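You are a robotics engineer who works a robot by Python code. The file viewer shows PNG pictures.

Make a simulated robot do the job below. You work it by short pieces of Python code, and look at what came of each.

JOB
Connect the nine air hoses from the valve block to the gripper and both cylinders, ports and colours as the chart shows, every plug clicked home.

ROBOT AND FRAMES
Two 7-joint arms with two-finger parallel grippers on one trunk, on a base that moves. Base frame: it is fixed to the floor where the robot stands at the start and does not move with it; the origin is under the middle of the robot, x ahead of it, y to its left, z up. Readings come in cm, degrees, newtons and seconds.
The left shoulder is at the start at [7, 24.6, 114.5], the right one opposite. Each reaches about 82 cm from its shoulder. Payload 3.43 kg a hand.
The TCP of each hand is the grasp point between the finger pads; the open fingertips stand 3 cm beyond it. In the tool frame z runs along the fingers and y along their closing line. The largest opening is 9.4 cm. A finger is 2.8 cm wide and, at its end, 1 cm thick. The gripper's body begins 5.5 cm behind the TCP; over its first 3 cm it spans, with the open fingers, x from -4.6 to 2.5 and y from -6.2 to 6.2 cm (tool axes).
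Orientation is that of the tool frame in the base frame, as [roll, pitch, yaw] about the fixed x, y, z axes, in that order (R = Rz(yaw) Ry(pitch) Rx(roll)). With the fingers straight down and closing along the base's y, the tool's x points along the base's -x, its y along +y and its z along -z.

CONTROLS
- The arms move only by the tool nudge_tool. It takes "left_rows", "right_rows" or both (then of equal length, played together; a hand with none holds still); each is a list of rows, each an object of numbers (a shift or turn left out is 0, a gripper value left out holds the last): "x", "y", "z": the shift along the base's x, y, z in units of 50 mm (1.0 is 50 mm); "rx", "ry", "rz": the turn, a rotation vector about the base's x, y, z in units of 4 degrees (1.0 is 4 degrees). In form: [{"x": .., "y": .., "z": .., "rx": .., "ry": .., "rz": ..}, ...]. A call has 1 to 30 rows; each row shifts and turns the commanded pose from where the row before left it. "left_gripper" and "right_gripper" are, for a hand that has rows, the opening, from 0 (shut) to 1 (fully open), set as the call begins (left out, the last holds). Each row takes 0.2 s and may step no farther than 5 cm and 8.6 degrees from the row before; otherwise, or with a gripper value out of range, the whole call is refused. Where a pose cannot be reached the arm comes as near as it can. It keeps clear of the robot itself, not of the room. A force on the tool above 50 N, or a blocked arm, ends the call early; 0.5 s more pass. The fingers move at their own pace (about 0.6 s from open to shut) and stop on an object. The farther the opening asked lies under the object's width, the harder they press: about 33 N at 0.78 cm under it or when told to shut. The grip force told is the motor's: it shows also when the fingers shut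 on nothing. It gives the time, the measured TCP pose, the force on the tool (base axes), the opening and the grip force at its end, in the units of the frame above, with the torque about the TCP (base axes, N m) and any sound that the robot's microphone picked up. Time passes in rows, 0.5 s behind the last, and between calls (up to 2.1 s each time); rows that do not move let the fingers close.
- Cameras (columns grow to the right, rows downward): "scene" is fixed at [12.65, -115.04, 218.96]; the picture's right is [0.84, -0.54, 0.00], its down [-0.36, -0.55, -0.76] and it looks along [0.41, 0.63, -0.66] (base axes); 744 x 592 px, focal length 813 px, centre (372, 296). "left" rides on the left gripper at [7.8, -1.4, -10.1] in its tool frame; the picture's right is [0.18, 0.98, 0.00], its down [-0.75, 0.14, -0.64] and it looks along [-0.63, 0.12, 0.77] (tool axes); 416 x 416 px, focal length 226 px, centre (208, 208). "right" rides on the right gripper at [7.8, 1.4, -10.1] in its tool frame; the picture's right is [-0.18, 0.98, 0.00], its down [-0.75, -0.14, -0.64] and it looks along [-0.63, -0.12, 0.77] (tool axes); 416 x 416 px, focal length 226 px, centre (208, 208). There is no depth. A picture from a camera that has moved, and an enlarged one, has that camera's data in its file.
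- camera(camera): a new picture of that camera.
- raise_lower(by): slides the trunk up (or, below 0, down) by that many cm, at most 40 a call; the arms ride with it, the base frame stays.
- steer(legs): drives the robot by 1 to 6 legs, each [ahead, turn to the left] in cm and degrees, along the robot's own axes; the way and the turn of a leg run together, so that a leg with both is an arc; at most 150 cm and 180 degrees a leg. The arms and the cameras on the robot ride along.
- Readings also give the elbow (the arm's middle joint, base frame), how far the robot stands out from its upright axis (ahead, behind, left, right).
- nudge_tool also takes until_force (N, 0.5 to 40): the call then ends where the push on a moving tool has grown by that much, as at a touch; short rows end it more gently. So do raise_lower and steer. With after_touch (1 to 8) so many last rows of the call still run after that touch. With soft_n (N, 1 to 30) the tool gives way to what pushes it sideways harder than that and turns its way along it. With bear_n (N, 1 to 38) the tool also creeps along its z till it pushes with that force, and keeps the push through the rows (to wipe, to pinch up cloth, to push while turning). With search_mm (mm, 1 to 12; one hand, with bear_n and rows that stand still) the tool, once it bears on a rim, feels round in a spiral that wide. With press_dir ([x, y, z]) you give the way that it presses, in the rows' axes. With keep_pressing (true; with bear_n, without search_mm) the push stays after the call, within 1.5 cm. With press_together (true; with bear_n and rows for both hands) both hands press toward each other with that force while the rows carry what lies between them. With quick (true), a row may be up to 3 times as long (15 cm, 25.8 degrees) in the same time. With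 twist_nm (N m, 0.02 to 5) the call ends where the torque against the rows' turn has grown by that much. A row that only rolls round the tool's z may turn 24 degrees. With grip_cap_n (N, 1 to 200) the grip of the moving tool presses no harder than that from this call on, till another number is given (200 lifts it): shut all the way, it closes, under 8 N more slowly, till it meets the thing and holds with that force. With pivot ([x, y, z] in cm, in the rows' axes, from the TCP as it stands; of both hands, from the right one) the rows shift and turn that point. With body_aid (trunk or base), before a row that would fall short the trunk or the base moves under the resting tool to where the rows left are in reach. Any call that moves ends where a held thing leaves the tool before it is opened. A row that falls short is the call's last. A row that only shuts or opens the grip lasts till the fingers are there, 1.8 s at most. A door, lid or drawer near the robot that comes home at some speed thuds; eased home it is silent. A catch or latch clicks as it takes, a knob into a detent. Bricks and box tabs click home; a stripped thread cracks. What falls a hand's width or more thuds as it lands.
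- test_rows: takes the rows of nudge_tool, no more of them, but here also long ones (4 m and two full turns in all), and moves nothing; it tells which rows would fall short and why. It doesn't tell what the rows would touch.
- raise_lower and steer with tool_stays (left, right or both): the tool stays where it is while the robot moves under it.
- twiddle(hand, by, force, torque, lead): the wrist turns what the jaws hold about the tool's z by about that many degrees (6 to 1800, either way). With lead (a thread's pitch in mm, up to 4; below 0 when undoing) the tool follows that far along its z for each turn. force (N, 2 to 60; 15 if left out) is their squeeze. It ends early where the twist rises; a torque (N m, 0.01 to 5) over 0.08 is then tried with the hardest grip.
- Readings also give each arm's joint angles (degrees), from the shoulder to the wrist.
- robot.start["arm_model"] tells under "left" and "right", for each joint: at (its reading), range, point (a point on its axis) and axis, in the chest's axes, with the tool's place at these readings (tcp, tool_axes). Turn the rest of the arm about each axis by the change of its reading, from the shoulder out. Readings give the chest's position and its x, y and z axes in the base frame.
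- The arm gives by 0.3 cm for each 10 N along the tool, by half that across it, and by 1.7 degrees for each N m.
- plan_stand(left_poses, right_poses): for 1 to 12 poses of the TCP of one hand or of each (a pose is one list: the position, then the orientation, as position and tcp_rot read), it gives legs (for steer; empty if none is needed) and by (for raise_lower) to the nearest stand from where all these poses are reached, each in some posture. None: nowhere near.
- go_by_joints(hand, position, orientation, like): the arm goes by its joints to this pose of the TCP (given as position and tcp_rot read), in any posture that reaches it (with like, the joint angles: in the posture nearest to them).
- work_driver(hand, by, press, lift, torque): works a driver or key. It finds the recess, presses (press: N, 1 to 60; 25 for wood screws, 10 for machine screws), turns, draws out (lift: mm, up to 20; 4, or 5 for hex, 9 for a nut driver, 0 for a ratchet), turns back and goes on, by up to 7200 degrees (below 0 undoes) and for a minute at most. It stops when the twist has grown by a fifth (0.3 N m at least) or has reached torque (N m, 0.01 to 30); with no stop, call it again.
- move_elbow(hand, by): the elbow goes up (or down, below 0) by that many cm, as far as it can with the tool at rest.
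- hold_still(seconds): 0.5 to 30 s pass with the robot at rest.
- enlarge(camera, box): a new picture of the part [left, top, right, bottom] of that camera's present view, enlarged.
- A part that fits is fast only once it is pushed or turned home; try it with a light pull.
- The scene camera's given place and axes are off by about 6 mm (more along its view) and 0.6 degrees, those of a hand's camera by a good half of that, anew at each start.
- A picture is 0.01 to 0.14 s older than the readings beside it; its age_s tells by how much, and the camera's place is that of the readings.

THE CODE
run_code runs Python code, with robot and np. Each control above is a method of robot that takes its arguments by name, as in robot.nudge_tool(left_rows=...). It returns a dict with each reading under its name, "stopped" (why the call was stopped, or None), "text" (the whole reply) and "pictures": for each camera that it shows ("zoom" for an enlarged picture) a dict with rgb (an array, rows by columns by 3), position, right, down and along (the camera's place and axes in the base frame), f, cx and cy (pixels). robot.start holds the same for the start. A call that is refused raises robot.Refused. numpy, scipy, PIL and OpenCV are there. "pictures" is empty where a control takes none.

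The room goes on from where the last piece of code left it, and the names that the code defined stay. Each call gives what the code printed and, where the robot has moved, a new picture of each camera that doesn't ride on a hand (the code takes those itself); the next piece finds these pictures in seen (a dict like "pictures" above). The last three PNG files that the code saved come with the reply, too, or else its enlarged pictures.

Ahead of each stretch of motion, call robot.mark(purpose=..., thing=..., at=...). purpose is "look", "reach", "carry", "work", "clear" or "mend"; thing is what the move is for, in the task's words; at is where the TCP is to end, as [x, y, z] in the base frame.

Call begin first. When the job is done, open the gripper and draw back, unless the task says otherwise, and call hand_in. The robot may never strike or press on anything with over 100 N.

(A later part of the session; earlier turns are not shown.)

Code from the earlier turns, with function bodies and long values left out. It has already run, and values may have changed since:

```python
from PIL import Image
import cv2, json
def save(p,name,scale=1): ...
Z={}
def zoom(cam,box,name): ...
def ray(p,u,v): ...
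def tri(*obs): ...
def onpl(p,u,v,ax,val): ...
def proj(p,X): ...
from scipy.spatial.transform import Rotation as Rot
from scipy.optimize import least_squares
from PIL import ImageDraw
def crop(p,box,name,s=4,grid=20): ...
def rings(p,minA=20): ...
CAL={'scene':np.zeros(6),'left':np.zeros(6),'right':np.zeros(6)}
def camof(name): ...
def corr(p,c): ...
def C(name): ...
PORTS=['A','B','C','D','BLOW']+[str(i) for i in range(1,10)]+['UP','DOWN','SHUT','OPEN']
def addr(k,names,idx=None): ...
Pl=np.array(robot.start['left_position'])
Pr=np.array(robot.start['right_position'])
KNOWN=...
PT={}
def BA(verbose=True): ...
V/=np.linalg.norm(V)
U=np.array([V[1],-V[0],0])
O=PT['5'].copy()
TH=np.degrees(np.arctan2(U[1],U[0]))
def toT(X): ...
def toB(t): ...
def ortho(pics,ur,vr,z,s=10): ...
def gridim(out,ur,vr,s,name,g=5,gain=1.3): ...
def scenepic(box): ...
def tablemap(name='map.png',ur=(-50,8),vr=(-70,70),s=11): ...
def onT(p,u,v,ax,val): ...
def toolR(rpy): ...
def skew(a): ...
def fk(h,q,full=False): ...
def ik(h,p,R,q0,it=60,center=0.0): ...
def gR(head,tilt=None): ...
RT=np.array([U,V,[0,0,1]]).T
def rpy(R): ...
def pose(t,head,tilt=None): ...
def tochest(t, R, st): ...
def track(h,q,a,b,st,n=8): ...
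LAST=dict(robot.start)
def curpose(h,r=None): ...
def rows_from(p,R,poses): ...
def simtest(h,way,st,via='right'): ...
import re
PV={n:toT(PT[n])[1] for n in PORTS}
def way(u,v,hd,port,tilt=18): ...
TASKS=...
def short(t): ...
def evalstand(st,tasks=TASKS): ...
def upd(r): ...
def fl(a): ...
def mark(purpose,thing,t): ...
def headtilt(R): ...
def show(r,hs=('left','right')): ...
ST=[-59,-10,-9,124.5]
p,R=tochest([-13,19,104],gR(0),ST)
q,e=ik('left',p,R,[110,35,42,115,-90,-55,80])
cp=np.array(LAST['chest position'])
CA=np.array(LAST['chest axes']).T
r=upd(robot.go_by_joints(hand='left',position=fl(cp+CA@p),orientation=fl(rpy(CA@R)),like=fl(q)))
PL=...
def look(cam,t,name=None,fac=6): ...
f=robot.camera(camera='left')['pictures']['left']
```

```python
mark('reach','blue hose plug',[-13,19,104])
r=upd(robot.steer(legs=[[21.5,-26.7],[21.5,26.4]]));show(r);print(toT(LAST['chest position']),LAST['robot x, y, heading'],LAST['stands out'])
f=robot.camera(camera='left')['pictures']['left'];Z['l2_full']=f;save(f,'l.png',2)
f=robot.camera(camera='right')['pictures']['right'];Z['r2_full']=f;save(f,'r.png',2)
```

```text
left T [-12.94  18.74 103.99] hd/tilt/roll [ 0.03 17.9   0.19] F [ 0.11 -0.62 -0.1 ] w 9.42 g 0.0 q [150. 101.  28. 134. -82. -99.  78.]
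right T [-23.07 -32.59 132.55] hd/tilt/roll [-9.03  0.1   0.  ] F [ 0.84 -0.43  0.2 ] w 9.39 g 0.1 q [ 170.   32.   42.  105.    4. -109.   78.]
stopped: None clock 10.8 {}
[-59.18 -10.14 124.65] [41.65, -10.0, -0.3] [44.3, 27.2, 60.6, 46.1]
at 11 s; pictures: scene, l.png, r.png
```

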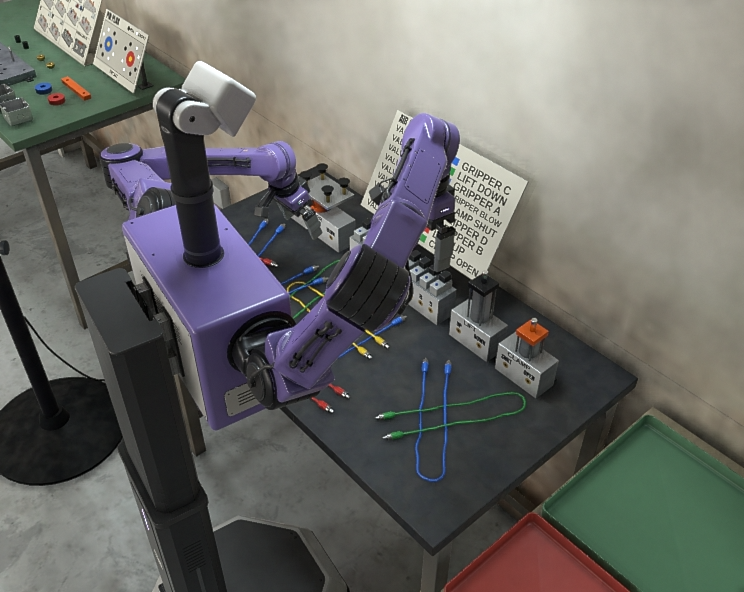

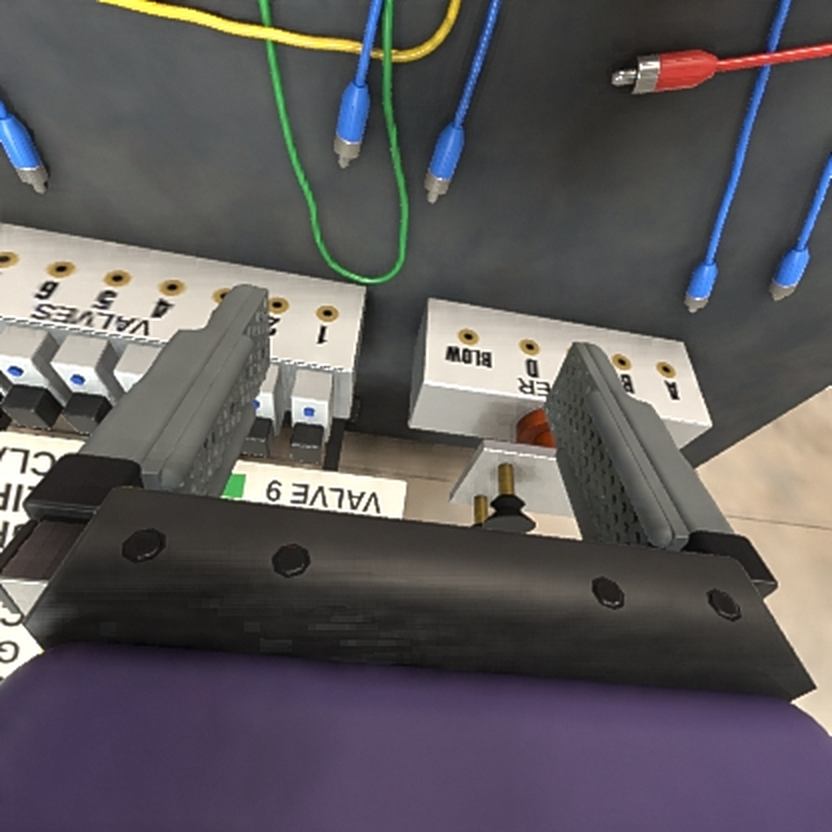

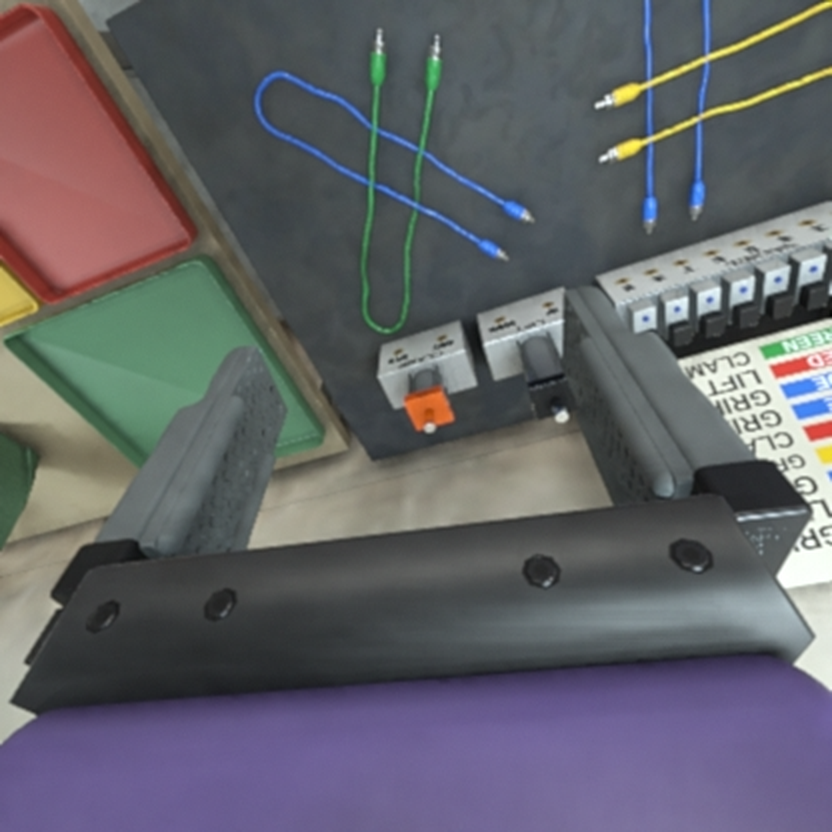

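```python
from scipy.ndimage import map_coordinates, gaussian_filter
def projn(p,X):
    r=np.asarray(X,float)-p['position'];z=r@p['along']
    return np.stack([p['cx']+p['f']*(r@p['right'])/z,p['cy']+p['f']*(r@p['down'])/z],-1)
def toBn(T): T=np.asarray(T,float);return O+T@RT.T
def cmeas(p,col):
    key='m_'+col
    if key not in p:
        a=np.asarray(p['rgb']).astype(float);R,G,B=a[...,0],a[...,1],a[...,2]
        m={'blue':B-(R+G)/2,'red':R-(G+B)/2,'green':G-(R+B)/2,'yellow':(R+G)/2-B,'gold':(R+G)/2-B}[col]
        p[key]=gaussian_filter(m,.6)
    return p[key]
def edges(m,pts,nrm,rng,minc=18):
    """inside -> outside along nrm; gives the edge points and a validity mask"""
    s=np.arange(-rng-3,rng+3.01,.5);X=pts[:,None,:]+s[None,:,None]*nrm[:,None,:]
    prof=map_coordinates(m,[X[...,1]-.5,X[...,0]-.5],order=1,mode='nearest');H,W=m.shape
    g=np.full(prof.shape,0.);g[:,3:-3]=prof[:,:-6]-prof[:,6:]
    w=g*np.exp(-.5*(s/(1.3*rng))**2);w[:,:6]=0;w[:,-6:]=0;i=w.argmax(1);out=np.zeros(len(pts));ok=np.zeros(len(pts),bool)
    for k,j in enumerate(i):
        if j<6 or j>len(s)-7: continue
        d=np.clip(prof[k,j-5:j+5]-prof[k,j-4:j+6],0,None)**2;out[k]=(d*(s[j-5:j+5]+.25)).sum()/max(d.sum(),1e-9);ok[k]=g[k,j]>minc
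    E=pts+out[:,None]*nrm;ok&=(E[:,0]>2)&(E[:,0]<W-2)&(E[:,1]>2)&(E[:,1]<H-2)
    return E,ok
RR=0.75
def fitring(p,t,rng=None):
    """ring near table point t in corrected picture p -> (v,z,r) on the plane u=t[0], number of edge points"""
    a=np.linspace(0,2*np.pi,48,endpoint=False);x=np.array([t[1],t[2],RR]);m=cmeas(p,'gold')
    def model(x): return projn(p,toBn(np.stack([np.full(48,t[0]),x[0]+x[2]*np.cos(a),x[1]+x[2]*np.sin(a)],1)))
    P=model(x);c=P.mean(0);H,W=m.shape
    if not(5<c[0]<W-5 and 5<c[1]<H-5): return None
    # coarse shift by ring score
    Pm=model([x[0],x[1],.55])-c;Po=model([x[0],x[1],.95])-c;Pi=model([x[0],x[1],.15])-c;best=(-1e9,None);sz=np.abs(P-c).max();R_=rng or sz*1.3
    dd=np.arange(-R_,R_+.1,max(1,sz/8));D=np.stack(np.meshgrid(dd,dd),-1).reshape(-1,1,2)+c
    smp=lambda Q: map_coordinates(m,[(D+Q)[...,1]-.5,(D+Q)[...,0]-.5],order=1,mode='nearest').mean(1)
    sc=smp(Pm)-smp(Po)*.7-.3*smp(Pi);c2=D[sc.argmax(),0]
    if sc.max()<15: return None
    x[:2]=onT(p,c2[0],c2[1],0,t[0])[1:]
    for it in range(3):
        P=model(x);T=np.roll(P,-1,0)-np.roll(P,1,0);N=np.stack([T[:,1],-T[:,0]],1);N/=np.linalg.norm(N,axis=1)[:,None];N*=np.sign(((P-P.mean(0))*N).sum(1))[:,None]
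        E,ok=edges(m,P,N,max(2,sz*.2),12)
        if ok.sum()<20: return None
        s=least_squares(lambda x:np.append(((model(x)-E)*N).sum(1)[ok],(x[2]-RR)*30),x,loss='cauchy',f_scale=.6);x=s.x
    return x,int((np.abs(s.fun)<1).sum())
CN={}
def C(name):
    z=Z[name];q=corr(z,CAL[z.get('cam') or camof(name)])
    k=posekey(name)
    return corr(q,NOISE[k]) if k in NOISE else q
NOISE={}
def posekey(name):
    z=Z[name];return (z.get('cam') or camof(name),)+tuple(np.round(z['position'],2))
PZ=88.7
for nm,t in (('l2_a',[0,25,PZ]),('l2_b',[0,37,PZ]),('l2_c',[0,12,PZ]),('l2_d',[0,-1,PZ]),('l2_e',[-10,17.5,86.3]),('l2_f',[-15.5,28,86.3]),('l2_g',[-6,41,86.3]),('l2_h',[-5.5,-3,86.3])): look('left',t,nm,5)
for nm,t in (('r2_a',[0,-40,PZ]),('r2_b',[0,-26,PZ]),('r2_c',[0,-8,PZ]),('r2_d',[0,6,PZ]),('r2_e',[-10,-25,86.3]),('r2_f',[-29,-30,86.3]),('r2_g',[-16,-11,86.3]),('r2_h',[-5.5,-6,86.3])): look('right',t,nm,6)
look('left',[0,0,0],None)
RING=[]
def addrings(name,ports=PORTS,verbose=True):
    p=C(name)
    for n in ports:
        r=fitring(p,[0,PV[n],PZ])
        if r and r[1]>=36:
            uv=proj(p,toB([0,*r[0][:2]]));RING.append((name,uv[0],uv[1],n,.4))
            if verbose: print(name,n,r[0]-[PV[n],PZ,0],r[1])
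for k in ['s_grip','s_valve','s_cyl','l_a','l_b','l2_a','l2_b','l2_c','l2_d','r2_a','r2_b','r2_c','r2_d']: addrings(k)
Image.fromarray(np.vstack([np.hstack([Z[k]['rgb'] for k in ks]) for ks in (['l2_a','l2_c','l2_e','l2_f'],['r2_a','r2_c','r2_e','r2_g'])]).astype(np.uint8)).save('m.png')
```

```text
s_grip A [0.01 0.   0.74] 49
s_grip B [0.   0.   0.74] 49
s_grip C [-0.    0.    0.74] 49
s_grip D [0.01 0.   0.74] 49
s_grip BLOW [-0.    0.    0.74] 49
s_valve 1 [-0.01  0.    0.74] 49
s_valve 2 [-0.    0.01  0.74] 49
s_valve 3 [-0.01  0.    0.74] 49
s_valve 4 [-0.    0.01  0.74] 49
s_valve 5 [0.01 0.   0.74] 49
s_valve 6 [0.   0.   0.74] 49
s_valve 7 [-0.    0.01  0.74] 49
s_valve 8 [0.   0.   0.74] 49
s_valve 9 [-0.    0.    0.74] 49
s_cyl 9 [-0.    0.    0.74] 49
s_cyl UP [-0.    0.    0.74] 49
s_cyl DOWN [-0.01  0.01  0.74] 49
s_cyl SHUT [0.   0.   0.74] 49
s_cyl OPEN [0.   0.   0.74] 49
l_a A [-0.   -0.01  0.75] 49
l_a B [ 0.   -0.01  0.75] 49
l_a C [ 0.   -0.    0.75] 49
l_a D [ 0.01 -0.    0.75] 49
l_a BLOW [-0.    0.    0.75] 49
l_b C [-0.   -0.01  0.76] 49
l_b D [ 0.01 -0.01  0.76] 49
l_b BLOW [0.   0.   0.76] 49
l_b 1 [0.   0.01 0.77] 49
l_b 2 [0.   0.01 0.77] 49
l_b 3 [-0.    0.01  0.77] 49
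l_b 4 [-0.    0.02  0.77] 49
l2_a D [ 0.06 -0.08  0.75] 49
l2_a BLOW [ 0.08 -0.07  0.75] 49
l2_b A [-0.01 -0.09  0.75] 49
l2_b B [ 0.01 -0.09  0.75] 49
l2_c 1 [ 0.13 -0.07  0.75] 49
l2_c 2 [ 0.16 -0.06  0.75] 38
l2_d 4 [ 0.2  -0.06  0.75] 37
l2_d 5 [ 0.22 -0.05  0.75] 49
l2_d 6 [ 0.23 -0.05  0.75] 49
r2_a SHUT [0.1  0.4  0.73] 49
r2_a OPEN [0.13 0.47 0.73] 49
r2_b UP [0.06 0.25 0.73] 49
r2_b DOWN [0.06 0.32 0.73] 49
r2_c 6 [0.12 0.04 0.74] 49
r2_c 7 [0.1  0.07 0.74] 49
r2_c 8 [0.09 0.11 0.74] 49
r2_c 9 [0.07 0.15 0.74] 49
r2_d 3 [ 0.19 -0.08  0.75] 49
r2_d 4 [ 0.17 -0.04  0.74] 49
r2_d 5 [ 0.15 -0.    0.74] 49
r2_d 6 [0.12 0.03 0.74] 49
at 11 s; pictures: m.png
```

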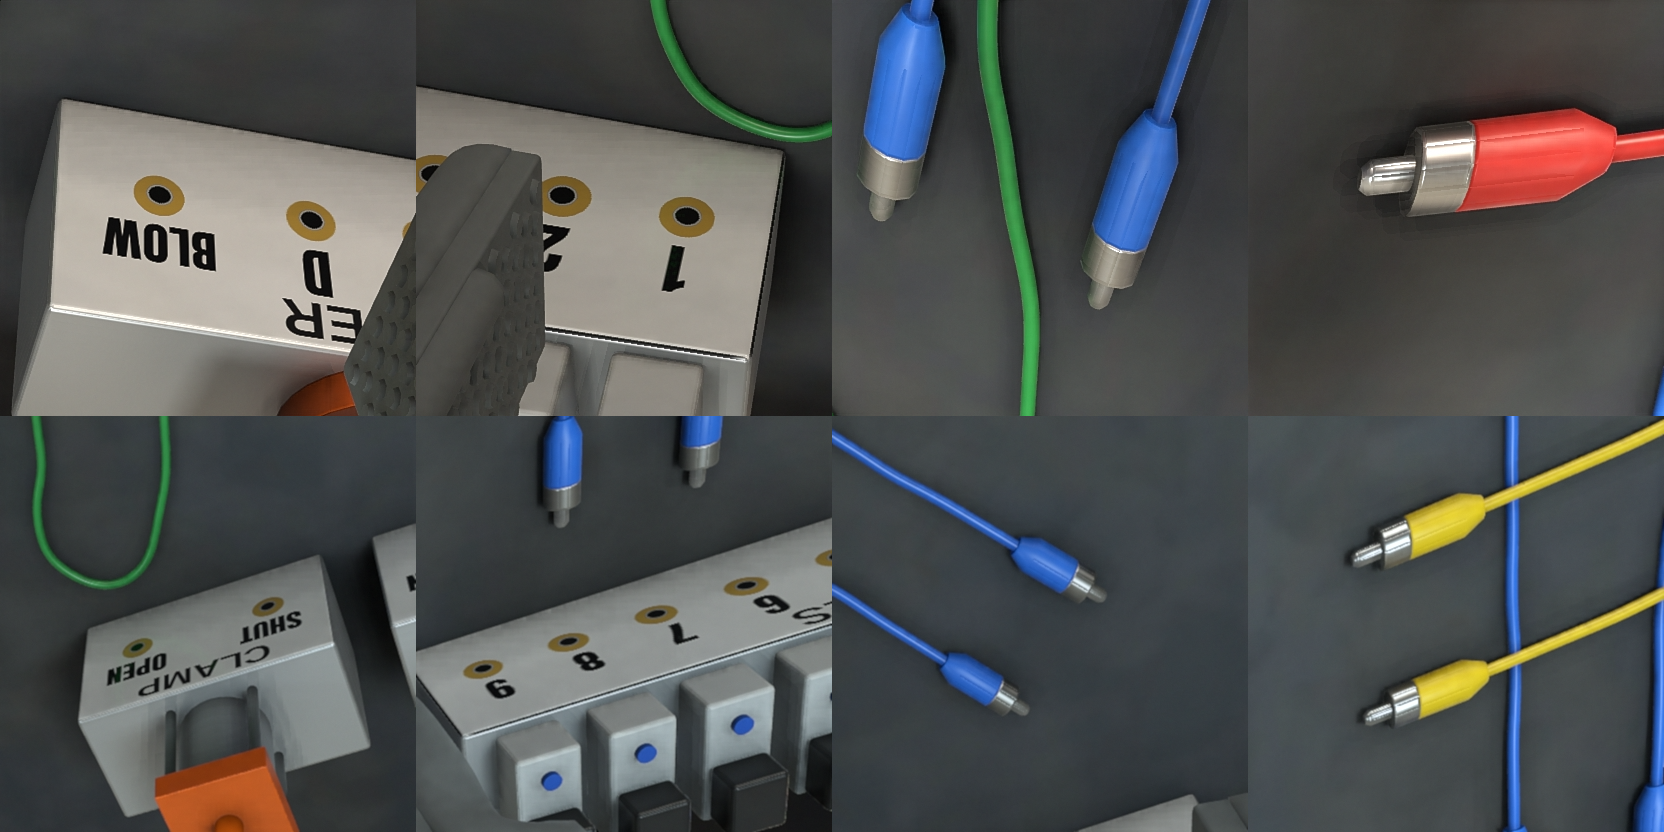

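```python
gridim(ortho([C('l2_f')],(-18.5,-13.5),(25,31.5),86.3,160),(-18.5,-13.5),(25,31.5),160,'plug_l.png',g=.5)
print(toT(C('l2_f')['position']))
p=C('l2_a');print(onT(p,63,99,0,0),onT(p,51,306,0,0),onT(p,416,159,0,0));p=C('l2_c');print(onT(p,368,151,0,0),onT(p,0,86,0,0),onT(p,333,358,0,0))
```

```text
[-23.06  16.99 110.84]
[ 0.   20.69 85.39] [ 0.   20.68 93.14] [ 0.  31.9 85.3]
[ 0.   16.03 85.39] [ 0.    5.58 85.38] [ 0.   16.02 93.14]
at 11 s; pictures: plug_l.png
```

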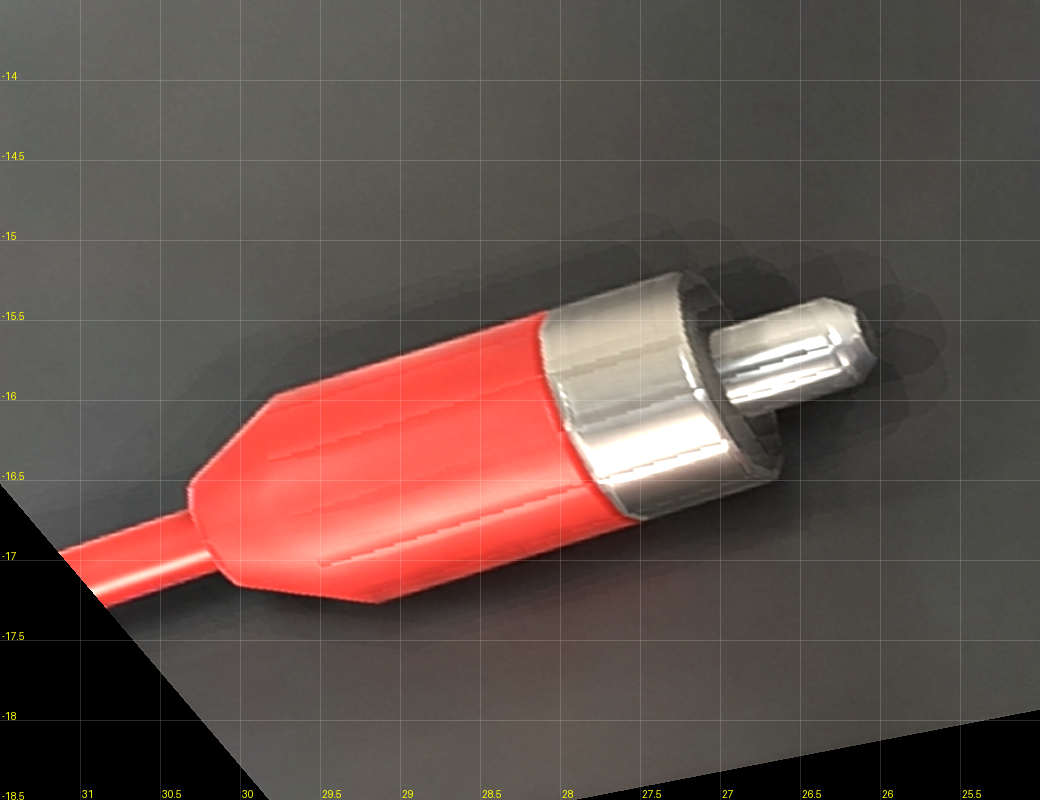

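```python
DIM=dict(r=.68,s1=-.85,s2=-2.55,s3=-3.25,r3=.35,nip=1.0,rn=.25)
def axis_of(hd,pt): a,b=np.radians([hd,pt]);return np.array([np.cos(a)*np.cos(b),np.sin(a)*np.cos(b),np.sin(b)])
def contour(p,x,D=None):
    """x: u,v,z of the collar's front centre, heading, pitch. gives 3D points on the colour outline + 3D outward directions"""
    D=D or DIM;c=np.array(x[:3]);a=axis_of(x[3],x[4]);cam=toT(p['position']);w=cam-c;h=w@a;e1=w-a*h;d=np.linalg.norm(e1);e1/=d;e2=np.cross(a,e1);P=[];Q=[]
    def ring(s,r,ph): return c+a*s+r*(np.cos(ph)*e1+np.sin(ph)*e2)
    ph=np.arccos(D['r']/d)
    for sg in(-1,1):
        for s in np.linspace(D['s2']+.1,D['s1']-.1,14): P.append(ring(s,D['r'],sg*ph));Q.append(ring(s+.01,D['r'],sg*ph))
    k=(D['r']-D['r3'])/(D['s2']-D['s3']);sa=D['s3']-D['r3']/k;pc=np.arccos(np.clip(k*(h-sa)/d,-.99,.99))
    for sg in(-1,1):
        for s in np.linspace(D['s3']+.12,D['s2']-.12,6): P.append(ring(s,k*(s-sa),sg*pc));Q.append(ring(s+.01,k*(s+.01-sa),sg*pc))
    for f in np.linspace(-1.15,1.15,16): P.append(ring(D['s1'],D['r'],f));Q.append(ring(D['s1'],D['r'],f+.01))
    P=projn(p,toBn(P));Q=projn(p,toBn(Q));T=Q-P;N=np.stack([T[:,1],-T[:,0]],1);N/=np.linalg.norm(N,axis=1)[:,None]
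    ctr=projn(p,toB(c+a*(-2.)));sg=np.sign(((P-ctr)*N).sum(1));ax2=projn(p,toB(c))-ctr;sg[40:]=np.sign(N[40:]@ax2)
    return P,N*sg[:,None]
def outline(p,x,D=None):
    D=D or DIM;c=np.array(x[:3]);a=axis_of(x[3],x[4]);e1=np.cross(a,[0,0,1.]);e1/=np.linalg.norm(e1);e2=np.cross(a,e1);f=np.linspace(0,2*np.pi,40)[:,None]
    R=lambda s,r: projn(p,toBn(c+a*s+r*(np.cos(f)*e1+np.sin(f)*e2)))
    hull=lambda *A: cv2.convexHull(np.vstack(A).astype(np.float32))[:,0]
    return [hull(R(0,D['r']),R(D['s2'],D['r']),R(D['s3'],D['r3'])),hull(R(0,D['rn']),R(D['nip']-.15,D['rn']),R(D['nip'],.13)),R(D['s1'],D['r'])]
def coarse(p,x,col,rad=1.5,dh=(0,)):
    m=np.clip(cmeas(p,col),0,70);best=(-1e9,None)
    for d in dh:
        y=np.array(x,float);y[3]+=d;P,N=contour(p,y);c=projn(p,toB(y[:3]));J=np.stack([projn(p,toB(y[:3]+e))-c for e in np.eye(3)[:2]]);sc=np.linalg.norm(J,axis=1).mean()*.15
        g=np.arange(-rad,rad+.01,.1);G=np.stack(np.meshgrid(g,g),-1).reshape(-1,2);Dp=(G@J)[:,None,:]
        smp=lambda Q: map_coordinates(m,[(Dp+Q)[...,1]-.5,(Dp+Q)[...,0]-.5],order=1,mode='constant').mean(1)
        s=smp(P-N*sc)-smp(P+N*sc);i=s.argmax()
        if s[i]>best[0]: y[:2]+=G[i];best=(s[i],y)
    return best[1]
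def fitplug(pics,x,col,sig=(5,5,.02,30,.3),x0=None,rngs=(.25,.12,.07),dims=False):
    x=np.array(x,float);x0=x.copy() if x0 is None else np.array(x0,float);keys=['r','s2','s3','r3'];D=dict(DIM)
    for rg in rngs:
        obs=[]
        for p in pics:
            P,N=contour(p,x,D);sc=p['f']/np.linalg.norm(toB(x[:3])-p['position']);E,ok=edges(cmeas(p,col),P,N,max(2.5,rg*sc),14);obs.append((p,E,N,ok,max(.5,.015*sc)))
        def f(y):
            D2=dict(DIM);D2.update(zip(keys,y[5:]))
            return np.concatenate([((contour(p,y[:5],D2)[0]-E)*N).sum(1)[ok]/w for p,E,N,ok,w in obs])
        def g(y):
            r=f(y);return np.concatenate([np.sign(r)*np.sqrt(np.log1p((r/1.5)**2))*1.5,(y[:5]-x0)/np.array(sig)])
        s=least_squares(g,np.append(x,[D[k] for k in keys] if dims else []),diff_step=None);x=s.x[:5];D.update(zip(keys,s.x[5:]))
    r=f(s.x);info=dict(n=int((np.abs(r)<2).sum()),of=56*len(pics),sd=np.sqrt(np.diag(np.linalg.inv(s.jac.T@s.jac))))
    if dims: info['D']=D
    return x,info
def overlay(p,xs=(),ports=(),s=2,extra=()):
    im=Image.fromarray(np.asarray(p['rgb']).astype(np.uint8));im=im.resize((int(im.width*s),int(im.height*s)),Image.BICUBIC);d=ImageDraw.Draw(im)
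    for x in xs:
        for o in outline(p,x): d.line([tuple(q*s) for q in np.vstack([o,o[:1]])],fill=(255,0,255))
    a=np.linspace(0,2*np.pi,40)
    for n in ports:
        for r in(.75,.3): d.line([tuple(q*s) for q in projn(p,toBn(np.stack([0*a,PV[n]+r*np.cos(a),PZ+r*np.sin(a)],1)))],fill=(0,255,255))
    for e in extra: d.line([tuple(q*s) for q in projn(p,toBn(e))],fill=(255,255,0))
    return np.array(im)
def pl0(n): u,v,hd,col=PL[n];return np.array([u+1.4*np.cos(np.radians(hd)),v+1.4*np.sin(np.radians(hd)),86.1,hd,0]),col
ims=[]
for n,k in (('R1a','l2_f'),('B2a','l2_e'),('B2b','l2_e'),('Yu','r2_g')):
    x,col=pl0(n);p=C(k);x=coarse(p,x,col,dh=(-8,0,8));x,i=fitplug([p],x,col,dims=True);print(n,x,i);ims.append(overlay(p,[x]))
Image.fromarray(np.vstack([np.hstack(ims[:2]),np.hstack(ims[2:])])).resize((1300,1300),Image.LANCZOS).save('m.png')
```

```text
R1a [-15.8   27.04  86.1  -72.83   0.02] {'n': 53, 'of': 56, 'sd': array([0.01, 0.01, 0.02, 0.12, 0.29, 0.  , 0.01, 3.56, 1.52]), 'D': {'r': np.float64(0.6692886603261531), 's1': -0.85, 's2': np.float64(-2.6063054971112902), 's3': np.float64(-107.45841821800006), 'r3': np.float64(-46.29026368765423), 'nip': 1.0, 'rn': 0.25}}
B2a [-8.84 19.28 86.1  -6.28 -0.03] {'n': 46, 'of': 56, 'sd': array([      0.01,       0.02,       0.02,       0.84,       0.3 ,       0.  ,      10.  , 1513966.83, 1369095.43]), 'D': {'r': np.float64(0.6499743707348322), 's1': -0.85, 's2': np.float64(-2.5745524162514504), 's3': np.float64(-26.85771053850437), 'r3': np.float64(22.601950387433032), 'nip': 1.0, 'rn': 0.25}}
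B2b [-9.76 14.17 86.1  -8.88 -0.11] {'n': 46, 'of': 56, 'sd': array([      0.01,       0.02,       0.02,       0.84,       0.3 ,       0.  ,      15.67, 1542049.25, 2796202.67]), 'D': {'r': np.float64(0.6572800211372289), 's1': -0.85, 's2': np.float64(-3.068024648421048), 's3': np.float64(-8.568083748275937), 'r3': np.float64(10.630429503821608), 'nip': 1.0, 'rn': 0.25}}
Traceback (most recent call last):
  File "code21", line 59, in <module>
    x,col=pl0(n);p=C(k);x=coarse(p,x,col,dh=(-8,0,8));x,i=fitplug([p],x,col,dims=True);print(n,x,i);ims.append(overlay(p,[x]))
                                                          ~~~~~~~^^^^^^^^^^^^^^^^^^^^^
  File "code21", line 44, in fitplug
    r=f(s.x);info=dict(n=int((np.abs(r)<2).sum()),of=56*len(pics),sd=np.sqrt(np.diag(np.linalg.inv(s.jac.T@s.jac))))
                                                                                     ~~~~~~~~~~~~~^^^^^^^^^^^^^^^
numpy.linalg.LinAlgError: Singular matrix
at 11 s; pictures: none, as the robot has not moved
```

```python
DIM.update(r=.665,s2=-2.6,s3=-3.3,r3=.35)
ims=[]
for n,k in (('R1a','l2_f'),('B2a','l2_e'),('B2b','l2_e'),('Yu','r2_g')):
    x,col=pl0(n);p=C(k);x=coarse(p,x,col,dh=(-8,0,8));x,i=fitplug([p],x,col);print(n,x,i);ims.append(overlay(p,[x]))
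Image.fromarray(np.vstack([np.hstack(ims[:2]),np.hstack(ims[2:])])).resize((1300,1300),Image.LANCZOS).save('m.png')
VIEWS={'R1a':['s0_R1a','l_plug','l2_f','l1_g'],'R1b':['s0_R1a','l_plug'],'B1a':['s0_B1a','l_a','l2_g','l1_g'],'B1b':['s0_B1a','l_a','l2_g','l1_g'],'B2a':['s0_B2a','l2_e','l_b'],'B2b':['s0_B2a','l2_e','l_b'],
'G1l':['s0_G1l','l_f1'],'Yu':['s0_Yu','r2_g','r_a'],'Yl':['s0_Yu','r2_g','r_a'],'B3l':['s0_B3l','r2_h','l2_h','l1_v'],'B3r':['s0_B3l','r2_h'],'R2u':['s0_R2u','r_a'],'R2l':['s0_R2u','r_a'],
'B4l':['s0_B4l','r2_e','r_a'],'B4r':['s0_B4l','r2_e'],'G2l':['s0_G2l','r2_f','r_a'],'G2r':['s0_G2l','r2_f','r_a'],'G1r':['s0_G1l']}
POBS=[];PX={}
for n,ks in VIEWS.items():
    for k in ks:
        x,col=pl0(n);p=C(k)
        try:
            x=coarse(p,x,col,dh=(-8,0,8));x,i=fitplug([p],x,col)
        except Exception as e: print(n,k,'fail');continue
        print(n,k,x,i['n']);PX.setdefault(n,x)
        if i['n']>=40:
            uv=proj(p,toB(x[:3]-1.6*axis_of(x[3],x[4])));POBS.append((k,uv[0],uv[1],n,.8))
```

```text
R1a [-15.8   27.04  86.12 -72.68  -0.28] {'n': 56, 'of': 56, 'sd': array([0.01, 0.01, 0.02, 0.14, 0.2 ])}
B2a [-8.82 19.28 86.07 -6.38  0.04] {'n': 56, 'of': 56, 'sd': array([0.01, 0.01, 0.02, 0.24, 0.3 ])}
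B2b [-9.75 14.17 86.08 -8.79 -0.04] {'n': 55, 'of': 56, 'sd': array([0.01, 0.01, 0.02, 0.2 , 0.3 ])}
Yu [-13.91 -13.29  86.1  -88.4   -0.35] {'n': 56, 'of': 56, 'sd': array([0.01, 0.01, 0.02, 0.25, 0.27])}
R1a s0_R1a [-15.95  26.91  86.1  -71.73  -0.44] 54
R1a l_plug [-15.92  27.07  86.1  -72.85  -0.05] 56
R1a l2_f [-15.8   27.04  86.12 -72.68  -0.28] 56
R1a l1_g [-16.48  27.14  86.09 -72.81  -0.01] 56
R1b s0_R1a [-21.15  25.57  86.1  -71.17  -0.46] 54
R1b l_plug [-21.09  25.74  86.1  -71.98  -0.12] 56
B1a s0_B1a [-6.77 43.41 86.1  28.08 -0.14] 53
B1a l_a [-6.79 43.47 86.1  28.03 -0.13] 56
B1a l2_g [-6.73 43.35 86.07 28.61 -0.28] 41
B1a l1_g [-7.53 43.36 86.09 27.   -0.29] 56
B1b s0_B1a [-4.55 38.73 86.1  25.28 -0.2 ] 51
B1b l_a [-4.58 38.76 86.1  24.05 -0.09] 56
B1b l2_g [-4.55 38.7  86.07 25.25 -0.21] 38
B1b l1_g [-5.32 38.71 86.09 23.25 -0.34] 56
B2a s0_B2a [-8.91 19.09 86.1  -6.01 -0.03] 51
B2a l2_e [-8.82 19.28 86.07 -6.38  0.04] 56
B2a l_b [-8.92 19.19 86.1  -6.6  -0.08] 56
B2b s0_B2a [ -9.82  13.91  86.1  -13.57  -0.08] 53
B2b l2_e [-9.75 14.17 86.08 -8.79 -0.04] 55
B2b l_b [-9.79 14.04 86.1  -8.49 -0.11] 56
G1l s0_G1l [ -32.14   11.39   86.1  -163.76   -0.14] 41
G1l l_f1 [ -32.03   11.66   86.1  -164.1    -0.14] 56
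Yu s0_Yu [-14.   -13.41  86.1  -88.37  -0.44] 55
Yu r2_g [-13.91 -13.29  86.1  -88.4   -0.35] 56
Yu r_a [-13.91 -13.19  86.1  -90.25   0.04] 56
Yl s0_Yu [-19.19 -13.34  86.1  -88.85  -0.51] 54
Yl r2_g [-19.09 -13.24  86.1  -88.66  -0.44] 56
Yl r_a [-19.11 -13.12  86.1  -89.74  -0.  ] 56
B3l s0_B3l [-4.59 -4.18 86.1  -2.74 -0.05] 56
B3l r2_h [-4.53 -4.01 86.09 -2.59  0.02] 52
B3l l2_h [-4.57 -3.75 86.09 -2.6  -0.06] 45
B3l l1_v [-5.1  -3.79 86.09 -3.92 -0.18] 56
B3r s0_B3l [-4.81 -9.36 86.1  -2.88 -0.09] 56
B3r r2_h [-4.72 -9.18 86.09 -2.11  0.02] 56
R2u s0_R2u [-30.64 -19.13  86.1  -80.68  -0.45] 55
R2u r_a [-30.58 -18.93  86.1  -81.74  -0.01] 56
R2l s0_R2u [-35.83 -19.93  86.1  -81.55  -0.37] 54
R2l r_a [-35.75 -19.74  86.1  -81.73  -0.03] 56
B4l s0_B4l [-10.73 -23.02  86.1   42.6   -0.09] 56
B4l r2_e [-10.57 -22.89  86.1   43.32  -0.01] 56
B4l r_a [-10.57 -22.93  86.1   42.34  -0.02] 56
B4r s0_B4l [ -7.26 -26.92  86.1   40.06   0.01] 56
B4r r2_e [ -7.07 -26.8   86.1   40.48   0.01] 56
G2l s0_G2l [-29.33 -28.32  86.1  153.49  -0.36] 56
G2l r2_f [-29.14 -28.28  86.1  153.01  -0.22] 56
G2l r_a [-29.26 -28.17  86.1  153.78  -0.17] 49
G2r s0_G2l [-31.58 -33.31  86.1  153.13  -0.34] 56
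G2r r2_f [-31.39 -33.31  86.1  153.18  -0.21] 56
G2r r_a [-31.47 -33.21  86.1  153.77  -0.15] 50
G1r s0_G1l [ -30.92    6.18   86.1  -165.76   -0.31] 49
at 11 s; pictures: m.png
```

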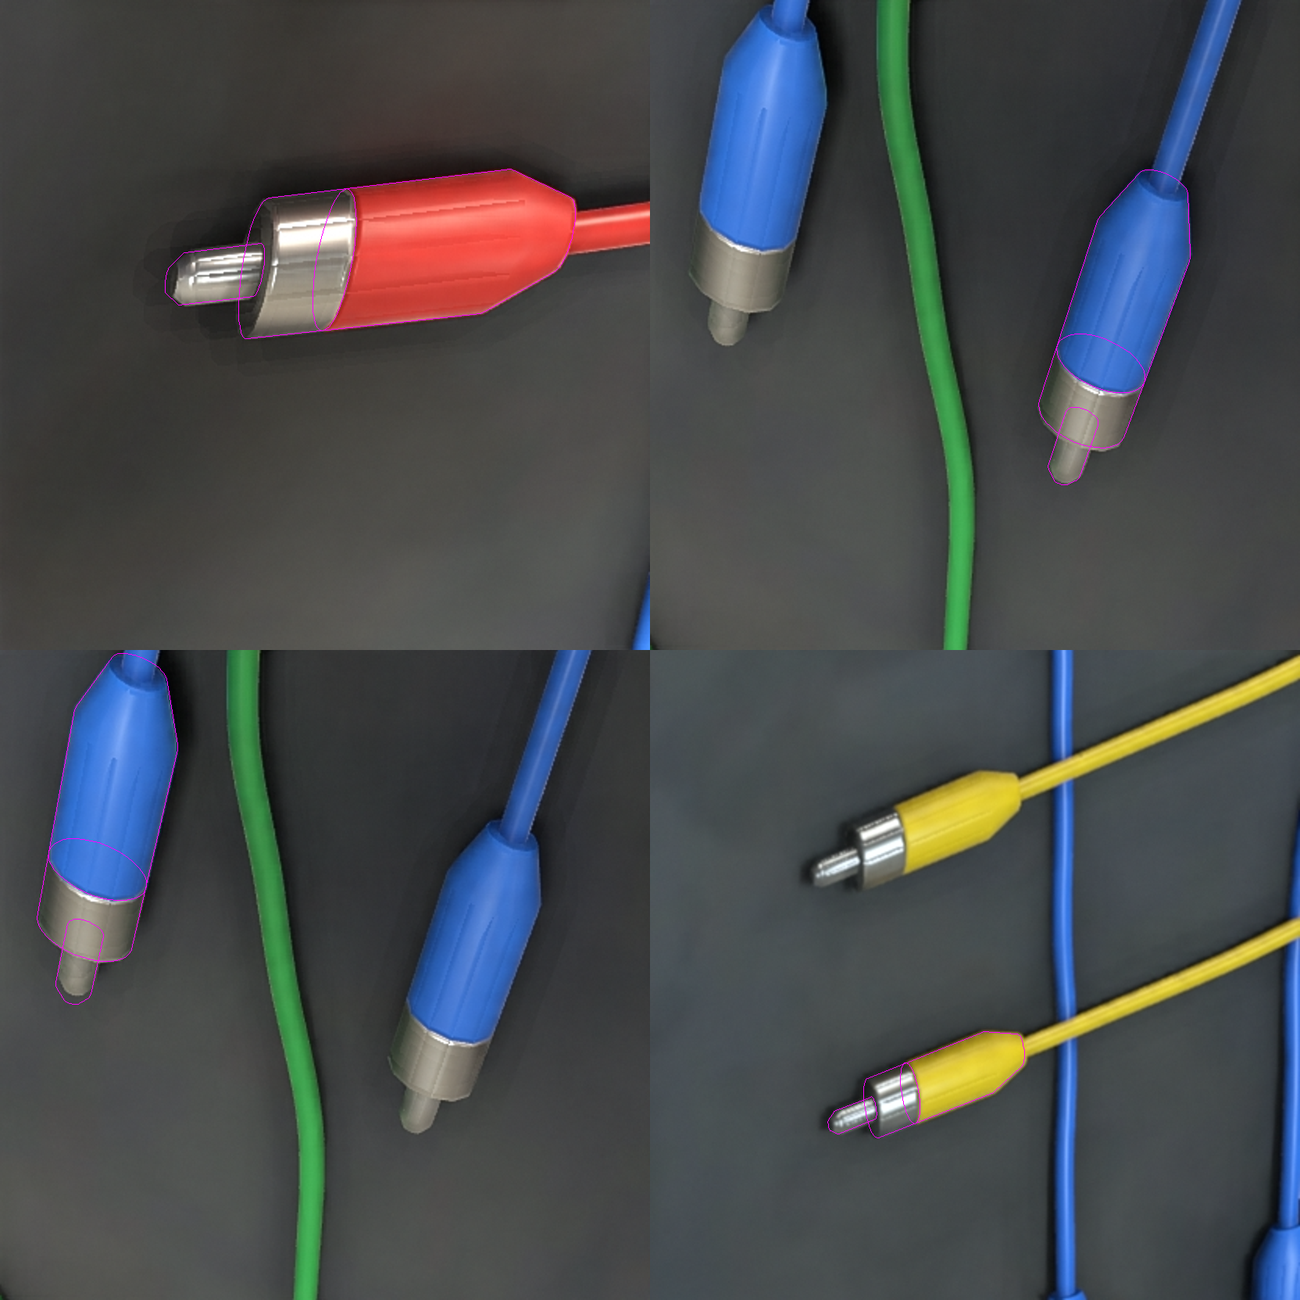

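```python
MOUNT={}
for h,k in (('left','l_a'),('right','r_a')):
    P=np.array(robot.start[h+'_position']);R=toolR(robot.start[h+'_tcp_rot']);z=Z[k]
    sy=-1 if h=='left' else 1
    Rm=R.T@np.array([z['right'],z['down'],z['along']]).T;print(h,R.T@(z['position']-P),Rm.T)
    MOUNT[h]=(R.T@(z['position']-P),Rm)
def toolpose(z,h):
    Rc=np.array([z['right'],z['down'],z['along']],float).T;R=Rc@MOUNT[h][1].T;return np.array(z['position'])-R@MOUNT[h][0],R
FING=[('l_f1',230,74,1,-1,4.71),('l_f2',167.5,55,1,1,4.71),('l_f2',85,228,-1,1,4.71),('r_f1',199,65,1,-1,4.695),('r_f1',281,233,-1,-1,4.695),('r_f2',111.5,81,1,1,4.695)]
POBS=[o for o in POBS if not(o[0] in('l2_g','l2_h','s0_G1l'))]
FT=np.array([1.4,0.,2.5]);DZ=2.55
def BA2():
    global O,U,V,TH,RT,PZ,DZ,FT
    pics=sorted({o[0] for o in RING+POBS});keys=sorted({posekey(k) for k in pics if posekey(k)[0]!='scene'});pn=sorted({o[3] for o in POBS})
    cam=lambda k: Z[k].get('cam') or camof(k)
    x0=np.concatenate([CAL['scene'],CAL['left'],CAL['right'],[O[0],O[1],TH,PZ,DZ],FT,[PV[n] for n in PORTS]]+[toB(PX[n][:3]-1.6*axis_of(*PX[n][3:]))[:2] for n in pn]+[[0.]]+[NOISE.get(k,np.zeros(6)) for k in keys])
    i0=26+18;i1=i0+2*len(pn)+1
    def f(x):
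        cal={'scene':x[:6],'left':x[6:12],'right':x[12:18]};o=np.array([x[18],x[19],x[21]]);v=np.array([-np.sin(np.radians(x[20])),np.cos(np.radians(x[20])),0])
        nz={k:x[i1+6*i:i1+6*i+6] for i,k in enumerate(keys)};cams={}
        for k in pics+[a[0] for a in KNOWN]:
            q=corr(Z[k],cal[cam(k)]);cams[k]=corr(q,nz[posekey(k)]) if posekey(k) in nz else q
        r=[(proj(cams[a[0]],o+v*x[26+PORTS.index(a[3])])-a[1:3])/a[4] for a in RING]
        for a in POBS:
            j=i0+2*pn.index(a[3]);r.append((proj(cams[a[0]],[x[j],x[j+1],x[21]-x[22]+(x[i1-1] if a[3]=='B2b' else 0)])-a[1:3])/a[4])
        r+=[(proj(cams[a[0]],a[3]+[0,0,3-x[25]])-a[1:3])/a[4] for a in KNOWN]
        for k,u_,v_,sx,sy,w in FING:
            P,R=toolpose(Z[k],cam(k));r.append((proj(corr(Z[k],cal[cam(k)]),P+R@[sx*x[23],sy*(w+x[24]),x[25]])-[u_,v_])/2)
        r+=[x[:6]/[.6,.6,1,.6,.6,.6],x[6:12]/.3,x[12:18]/.3,[x[26+PORTS.index('5')]/.001,(x[23]-1.4)/.05,x[24]/.2,(x[25]-2.7)/.3]]+[nz[k]/[.08,.08,.08,.15,.15,.15] for k in keys]
        return np.concatenate(r)
    s=least_squares(f,x0,loss='soft_l1');x=s.x;sd=np.sqrt(np.diag(np.linalg.inv(s.jac.T@s.jac)))
    CAL.update(scene=x[:6],left=x[6:12],right=x[12:18]);O=np.array([x[18],x[19],0]);TH=x[20];PZ=x[21];DZ=x[22];FT=x[23:26]
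    U=np.array([np.cos(np.radians(TH)),np.sin(np.radians(TH)),0]);V=np.array([-U[1],U[0],0]);RT=np.array([U,V,[0,0,1]]).T
    for i,n in enumerate(PORTS): PV[n]=x[26+i]
    for i,k in enumerate(keys): NOISE[k]=x[i1+6*i:i1+6*i+6]
    print('cost',s.cost,len(s.fun));print(CAL,'\nsd',sd[:26]);print('O',O,'TH',TH,'PZ',PZ,'DZ',DZ,'FT',FT,'B2b dz',x[i1-1]);print(np.array([PV[n] for n in PORTS]));print({k:NOISE[k] for k in keys})
BA2()
```

```text
left [  7.72  -1.41 -10.09] [[ 0.18  0.98 -0.  ]
 [-0.75  0.14 -0.64]
 [-0.63  0.12  0.77]]
right [ 7.72  1.49 -9.99] [[-0.18  0.98 -0.  ]
 [-0.75 -0.14 -0.64]
 [-0.63 -0.12  0.77]]
cost 7.421567580833107 268
{'scene': array([ 0.29,  0.03, -0.45, -0.86, -0.16, -0.39]), 'left': array([-0.16, -0.07,  0.08,  0.15,  0.07, -0.07]), 'right': array([ 0.07, -0.11,  0.08,  0.18, -0.08,  0.17])} 
sd [0.25 0.25 0.31 0.08 0.08 0.08 0.03 0.11 0.14 0.15 0.11 0.09 0.04 0.12 0.14 0.16 0.13 0.13 0.13 0.08 0.09 0.2  0.04 0.02 0.04 0.18]
O [98.57  9.37  0.  ] TH 8.841957563579843 PZ 88.61979156880506 DZ 2.7013652356535816 FT [1.37 0.07 2.65] B2b dz 0.1253614448709382
[ 39.05  35.43  31.83  28.22  23.62  13.61  10.23   6.81   3.4   -0.    -3.4   -6.8  -10.21 -13.61 -22.82 -29.21 -37.23 -43.63]
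{('left', np.float64(30.84), np.float64(32.75), np.float64(110.91)): array([ 0.  ,  0.03,  0.  , -0.1 ,  0.07,  0.04]), ('left', np.float64(43.48), np.float64(27.68), np.float64(131.85)): array([ 0.01, -0.01,  0.03,  0.09,  0.03, -0.02]), ('left', np.float64(72.83), np.float64(22.57), np.float64(110.99)): array([ 0.01,  0.08, -0.02, -0.04, -0.06,  0.02]), ('right', np.float64(31.29), np.float64(-14.94), np.float64(132.68)): array([ 0.01, -0.  ,  0.01,  0.02,  0.03, -0.06]), ('right', np.float64(72.99), np.float64(-25.05), np.float64(142.75)): array([-0.02, -0.02,  0.01,  0.05, -0.06,  0.1 ])}
at 11 s; pictures: none, as the robot has not moved
```

```python
for h in ('left','right'):
    P,R=curpose(h)
    for i in range(2):
        r=robot.camera(camera=h);z=r['pictures'][h];Rm=R.T@np.array([z['right'],z['down'],z['along']]).T;print(h,R.T@(z['position']-P),np.round(Rm.T,4).tolist(),r.keys())
print(seen.keys())
```

```text
left [ 7.71 -1.51 -9.85] [[0.1844, 0.9829, -0.0], [-0.755, 0.1416, -0.6403], [-0.6294, 0.1181, 0.7681]] dict_keys(['stopped', 'text', 'taken', 'pictures'])
left [ 7.71 -1.51 -9.85] [[0.1844, 0.9829, -0.0], [-0.755, 0.1416, -0.6403], [-0.6294, 0.1181, 0.7681]] dict_keys(['stopped', 'text', 'taken', 'pictures'])
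right [  7.7    1.52 -10.21] [[-0.1843, 0.9828, -0.0004], [-0.7535, -0.1416, -0.6421], [-0.6312, -0.1181, 0.7666]] dict_keys(['stopped', 'text', 'taken', 'pictures'])
right [  7.7    1.52 -10.21] [[-0.1843, 0.9828, -0.0004], [-0.7535, -0.1416, -0.6421], [-0.6312, -0.1181, 0.7666]] dict_keys(['stopped', 'text', 'taken', 'pictures'])
dict_keys(['scene'])
at 11 s; pictures: none, as the robot has not moved
```

```python
for h,sy in (('left',1),('right',-1)):
    rt=np.array([sy*.1841,.9829,0]);al=np.array([-.6309,sy*.1182,.7668]);al/=np.linalg.norm(al);rt-=al*(rt@al);rt/=np.linalg.norm(rt)
    MOUNT[h]=(np.array([7.75,-sy*1.449,-10.08]),np.array([rt,np.cross(al,rt),al]).T)
BA2()
for k,P0,uv in (('s_rh',Pr,(440,238)),('s_rh',Pr,(428,158)),('s_lh',Pl,(487,270)),('s_lh',Pl,(474,198)),('s_rh',Pr,(423,332))):
    print(k,onpl(C(k),*uv,0,P0[0]+4.6)-P0,onpl(C(k),*uv,0,P0[0]+2.5)-P0)
def tp(h):
    """tool pose in the table frame, from the hand camera's pose"""
    p,R=toolpose(robot.camera(camera=h)['pictures'][h],h);u_,_,vt=np.linalg.svd(R);return toT(p),RT.T@(u_@vt)
def ht(Rt): return np.array(headtilt(RT@Rt))
def plan(p0,R0,way,v=3.5,w=7.,rc=3.,ease=True,vend=None):
    """smooth poses through the waypoints [(p,R)...], table frame"""
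    Ps=[np.array(p0,float)];Rs=[R0]
    for p,R in way:
        a=Rot.from_matrix(R@Rs[-1].T).as_rotvec();n=max(1,int(np.ceil(max(np.linalg.norm(p-Ps[-1])/.1,np.degrees(np.linalg.norm(a))/(.1*w/v)))));pa,Ra=Ps[-1],Rs[-1]
        for s in np.arange(1,n+1)/n: Ps.append(pa+(np.array(p)-pa)*s);Rs.append(Rot.from_rotvec(a*s).as_matrix()@Ra)
    Ps=np.array(Ps);Q=Rot.from_matrix(np.array(Rs)).as_quat()
    for i in range(1,len(Q)):
        if Q[i]@Q[i-1]<0:Q[i]*=-1
    X=np.hstack([Ps,Q]);N=len(X);k=int(rc/.1)
    X=np.array([X[i-min(i,k,N-1-i):i+min(i,k,N-1-i)+1].mean(0) for i in range(N)])
    return X,(N-1)*.1/v
def sample(X,n,ease=True):
    t=np.arange(1,n+1)/n
    if ease and n>2:
        a=min(.5,2./n);tt=np.linspace(0,1,401);vel=np.minimum(1,np.minimum(tt,1-tt)/a+.15);c=np.cumsum(vel);c=(c-c[0])/(c[-1]-c[0]);t=np.interp(t,tt,c)
    Y=np.stack([np.interp(t*(len(X)-1),np.arange(len(X)),X[:,j]) for j in range(7)],1)
    return [(toB(y[:3]),RT@Rot.from_quat(y[3:]).as_matrix()) for y in Y]
def mkrows(ways,v=3.5,w=7.,rc=3.,ease=True,n=None):
    st={h:tp(h) for h in ways};pl={h:plan(*st[h],ways[h],v,w,rc) for h in ways};n=n or max(1,int(np.ceil(max(x[1] for x in pl.values())+(1.5 if ease else 0))))
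    return {h+'_rows':rows_from(toB(st[h][0]),RT@st[h][1],sample(pl[h][0],n,ease)) for h in ways}
def test(v=3.5,w=7.,rc=3.,**ways):
    rows=mkrows(ways,v,w,rc);n=len(next(iter(rows.values())))
    if n>30: rows=mkrows(ways,v,w,rc,n=30)
    t=robot.test_rows(**rows)['text'];return n,t
def go(left=None,right=None,v=3.5,w=7.,rc=3.,ease=True,check=True,quiet=False,n=None,**kw):
    ways={h:x for h,x in (('left',left),('right',right)) if x is not None};rows=mkrows(ways,v,w,rc,ease,n);n=len(next(iter(rows.values())))
    if check:
        t=robot.test_rows(**(rows if n<=30 else mkrows(ways,v,w,rc,n=30)))['text']
        if 'fall short' in t: raise RuntimeError(t)
    for i in range(0,n,30):
        r=upd(robot.nudge_tool(**{k:x[i:i+30] for k,x in rows.items()},**kw))
        if r['stopped']: break
    if not quiet: rep(r,ways,n)
    return r
def rep(r,hs,n=''):
    for h in hs:
        p,R=tp(h);print(h,n,'T',p,ht(R),'F',RT.T@np.array(LAST[h+'_ft_force']),'w',LAST[h+'_gripper_width'],'g',LAST[h+'_grasp_force'],'q',np.round(LAST[h+'_joint angles']).astype(int))
    extra={k:x for k,x in r.items() if k not in robot.start and k not in('pictures','text')}
    if r['stopped'] or extra: print('   stopped:',r['stopped'],extra)
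def ZA(): return PZ-DZ
def grasp_pose(x,tilt=16,sf=-.5,h0=.15,dy=0):
    """TCP pose for plug x: front fingertip corner sf from the collar's face, lowest corner h0 over the table"""
    f=np.radians(tilt);a=axis_of(x[3],0);s=sf-1.37*np.cos(f)-FT[2]*np.sin(f);z=ZA()-.665+h0+1.37*np.sin(f)+FT[2]*np.cos(f)
    p=np.array(x[:3])+a*s+dy*np.array([-a[1],a[0],0]);p[2]=z;return p,gR(x[3],tilt)
x,col=pl0('B2a');x[2]=ZA();x=coarse(C('l2_e'),x,col,dh=(-8,0));x,i=fitplug([C('l2_e'),C('s0_B2a')],x,col,sig=(5,5,.3,30,10));print(x,i);XA=x
x,col=pl0('B2b');x[2]=ZA();x=coarse(C('l2_e'),x,col,dh=(-8,0));x,i=fitplug([C('l2_e'),C('s0_B2a')],x,col,sig=(5,5,.3,30,10));print(x,i);XB=x
print(tp('left')[0],grasp_pose(XA)[0])
```

```text
cost 7.304605083921499 268
{'scene': array([ 0.31,  0.04, -0.28, -0.85, -0.18, -0.39]), 'left': array([-0.12, -0.04,  0.07,  0.17,  0.08, -0.06]), 'right': array([ 0.14, -0.14,  0.13,  0.19, -0.06,  0.17])} 
sd [0.25 0.25 0.3  0.07 0.08 0.08 0.03 0.12 0.14 0.16 0.11 0.09 0.04 0.12 0.14 0.16 0.13 0.13 0.13 0.08 0.09 0.2  0.04 0.02 0.04 0.18]
O [98.54  9.43  0.  ] TH 8.850462327303863 PZ 88.62128367442772 DZ 2.700198119061351 FT [1.38 0.08 2.64] B2b dz 0.12734891715318686
[ 39.03  35.41  31.82  28.21  23.61  13.6   10.22   6.81   3.4   -0.    -3.4   -6.8  -10.2  -13.6  -22.81 -29.19 -37.2  -43.6 ]
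{('left', np.float64(30.84), np.float64(32.75), np.float64(110.91)): array([ 0.  ,  0.03,  0.01, -0.1 ,  0.07,  0.04]), ('left', np.float64(43.48), np.float64(27.68), np.float64(131.85)): array([ 0.01, -0.01,  0.04,  0.1 ,  0.02, -0.02]), ('left', np.float64(72.83), np.float64(22.57), np.float64(110.99)): array([ 0.01,  0.06, -0.01, -0.03, -0.06,  0.01]), ('right', np.float64(31.29), np.float64(-14.94), np.float64(132.68)): array([ 0.  ,  0.  ,  0.01,  0.01,  0.01, -0.06]), ('right', np.float64(72.99), np.float64(-25.05), np.float64(142.75)): array([-0.02, -0.02, -0.02,  0.06, -0.06,  0.09])}
s_rh [ 4.6  -1.    6.12] [ 2.5  -7.67 12.27]
s_rh [ 4.6  -1.22  9.84] [ 2.5  -7.88 15.73]
s_lh [ 4.6  -1.05  6.27] [ 2.5  -8.05 10.72]
s_lh [ 4.6  -1.11  9.77] [ 2.5  -8.11 14.05]
s_rh [ 4.6   2.81 -1.28] [ 2.5  -4.12  5.37]
[-8.87 19.22 85.96 -6.29  0.24] {'n': 108, 'of': 112, 'sd': array([0.  , 0.01, 0.02, 0.24, 0.6 ])}
[-9.87 14.06 85.94 -8.93 -4.3 ] {'n': 112, 'of': 112, 'sd': array([0.  , 0.01, 0.02, 0.19, 0.47])}
[-12.92  18.42 103.76] [-11.4   19.49  88.32]
at 11 s; pictures: none, as the robot has not moved
```

```python
W=lambda cm: cm/9.4
def fingers(h,p=None,R=None,w=None):
    if p is None: p,R=tp(h)
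    w=LAST[h+'_gripper_width'] if w is None else w;out=[]
    for sy in(-1,1):
        out.append(np.array([p+R@np.array([x,sy*y,FT[2]]) for x,y in((1.4,w/2),(-1.4,w/2),(-1.4,w/2+1),(1.4,w/2+1),(1.4,w/2))]))
    return out
def LK(cam,t,fac=4,name=None): 
    z=look(cam,t,name,fac);return corr(z,CAL[cam])
def hs(ims,name='m.png',H=760):
    ims=[np.array(Image.fromarray(np.asarray(i).astype(np.uint8)).resize((int(i.shape[1]*H/i.shape[0]),H),Image.LANCZOS)) for i in ims];Image.fromarray(np.hstack(ims)).save(name)
g,R=grasp_pose(XA)
mark('reach','blue hose plug',g)
r=go(left=[(g+[0,0,3.5],R)],left_gripper=W(2.7))
print('aim',g+[0,0,3.5])
p=LK('left',XA[:3]-1.5*axis_of(*XA[3:]),3,'l3_a');x,i=fitplug([p],coarse(p,XA,'blue',.5),'blue',sig=(5,5,1,30,1));print(x,i)
f=corr(robot.camera(camera='left')['pictures']['left'],CAL['left'])
hs([overlay(p,[x],extra=fingers('left')),overlay(f,[XA,XB],['1','2','3','4','BLOW','D','C'],extra=fingers('left'))])
```

```text
left 5 T [-11.4   19.46  92.02] [-6.51 16.12  0.15] F [ 0.05  0.3  -0.3 ] w 2.68 g 0.1 q [140  80  11 122 -99 -58  66]
   stopped: None {"left joints allow a turn about the tool's z of": [240.0, -100.0]}
aim [-11.4   19.49  91.82]
[-8.82 19.15 86.04 -6.4   0.97] {'n': 56, 'of': 56, 'sd': array([0.03, 0.01, 0.03, 0.22, 0.75])}
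at 12 s; pictures: scene, m.png
```

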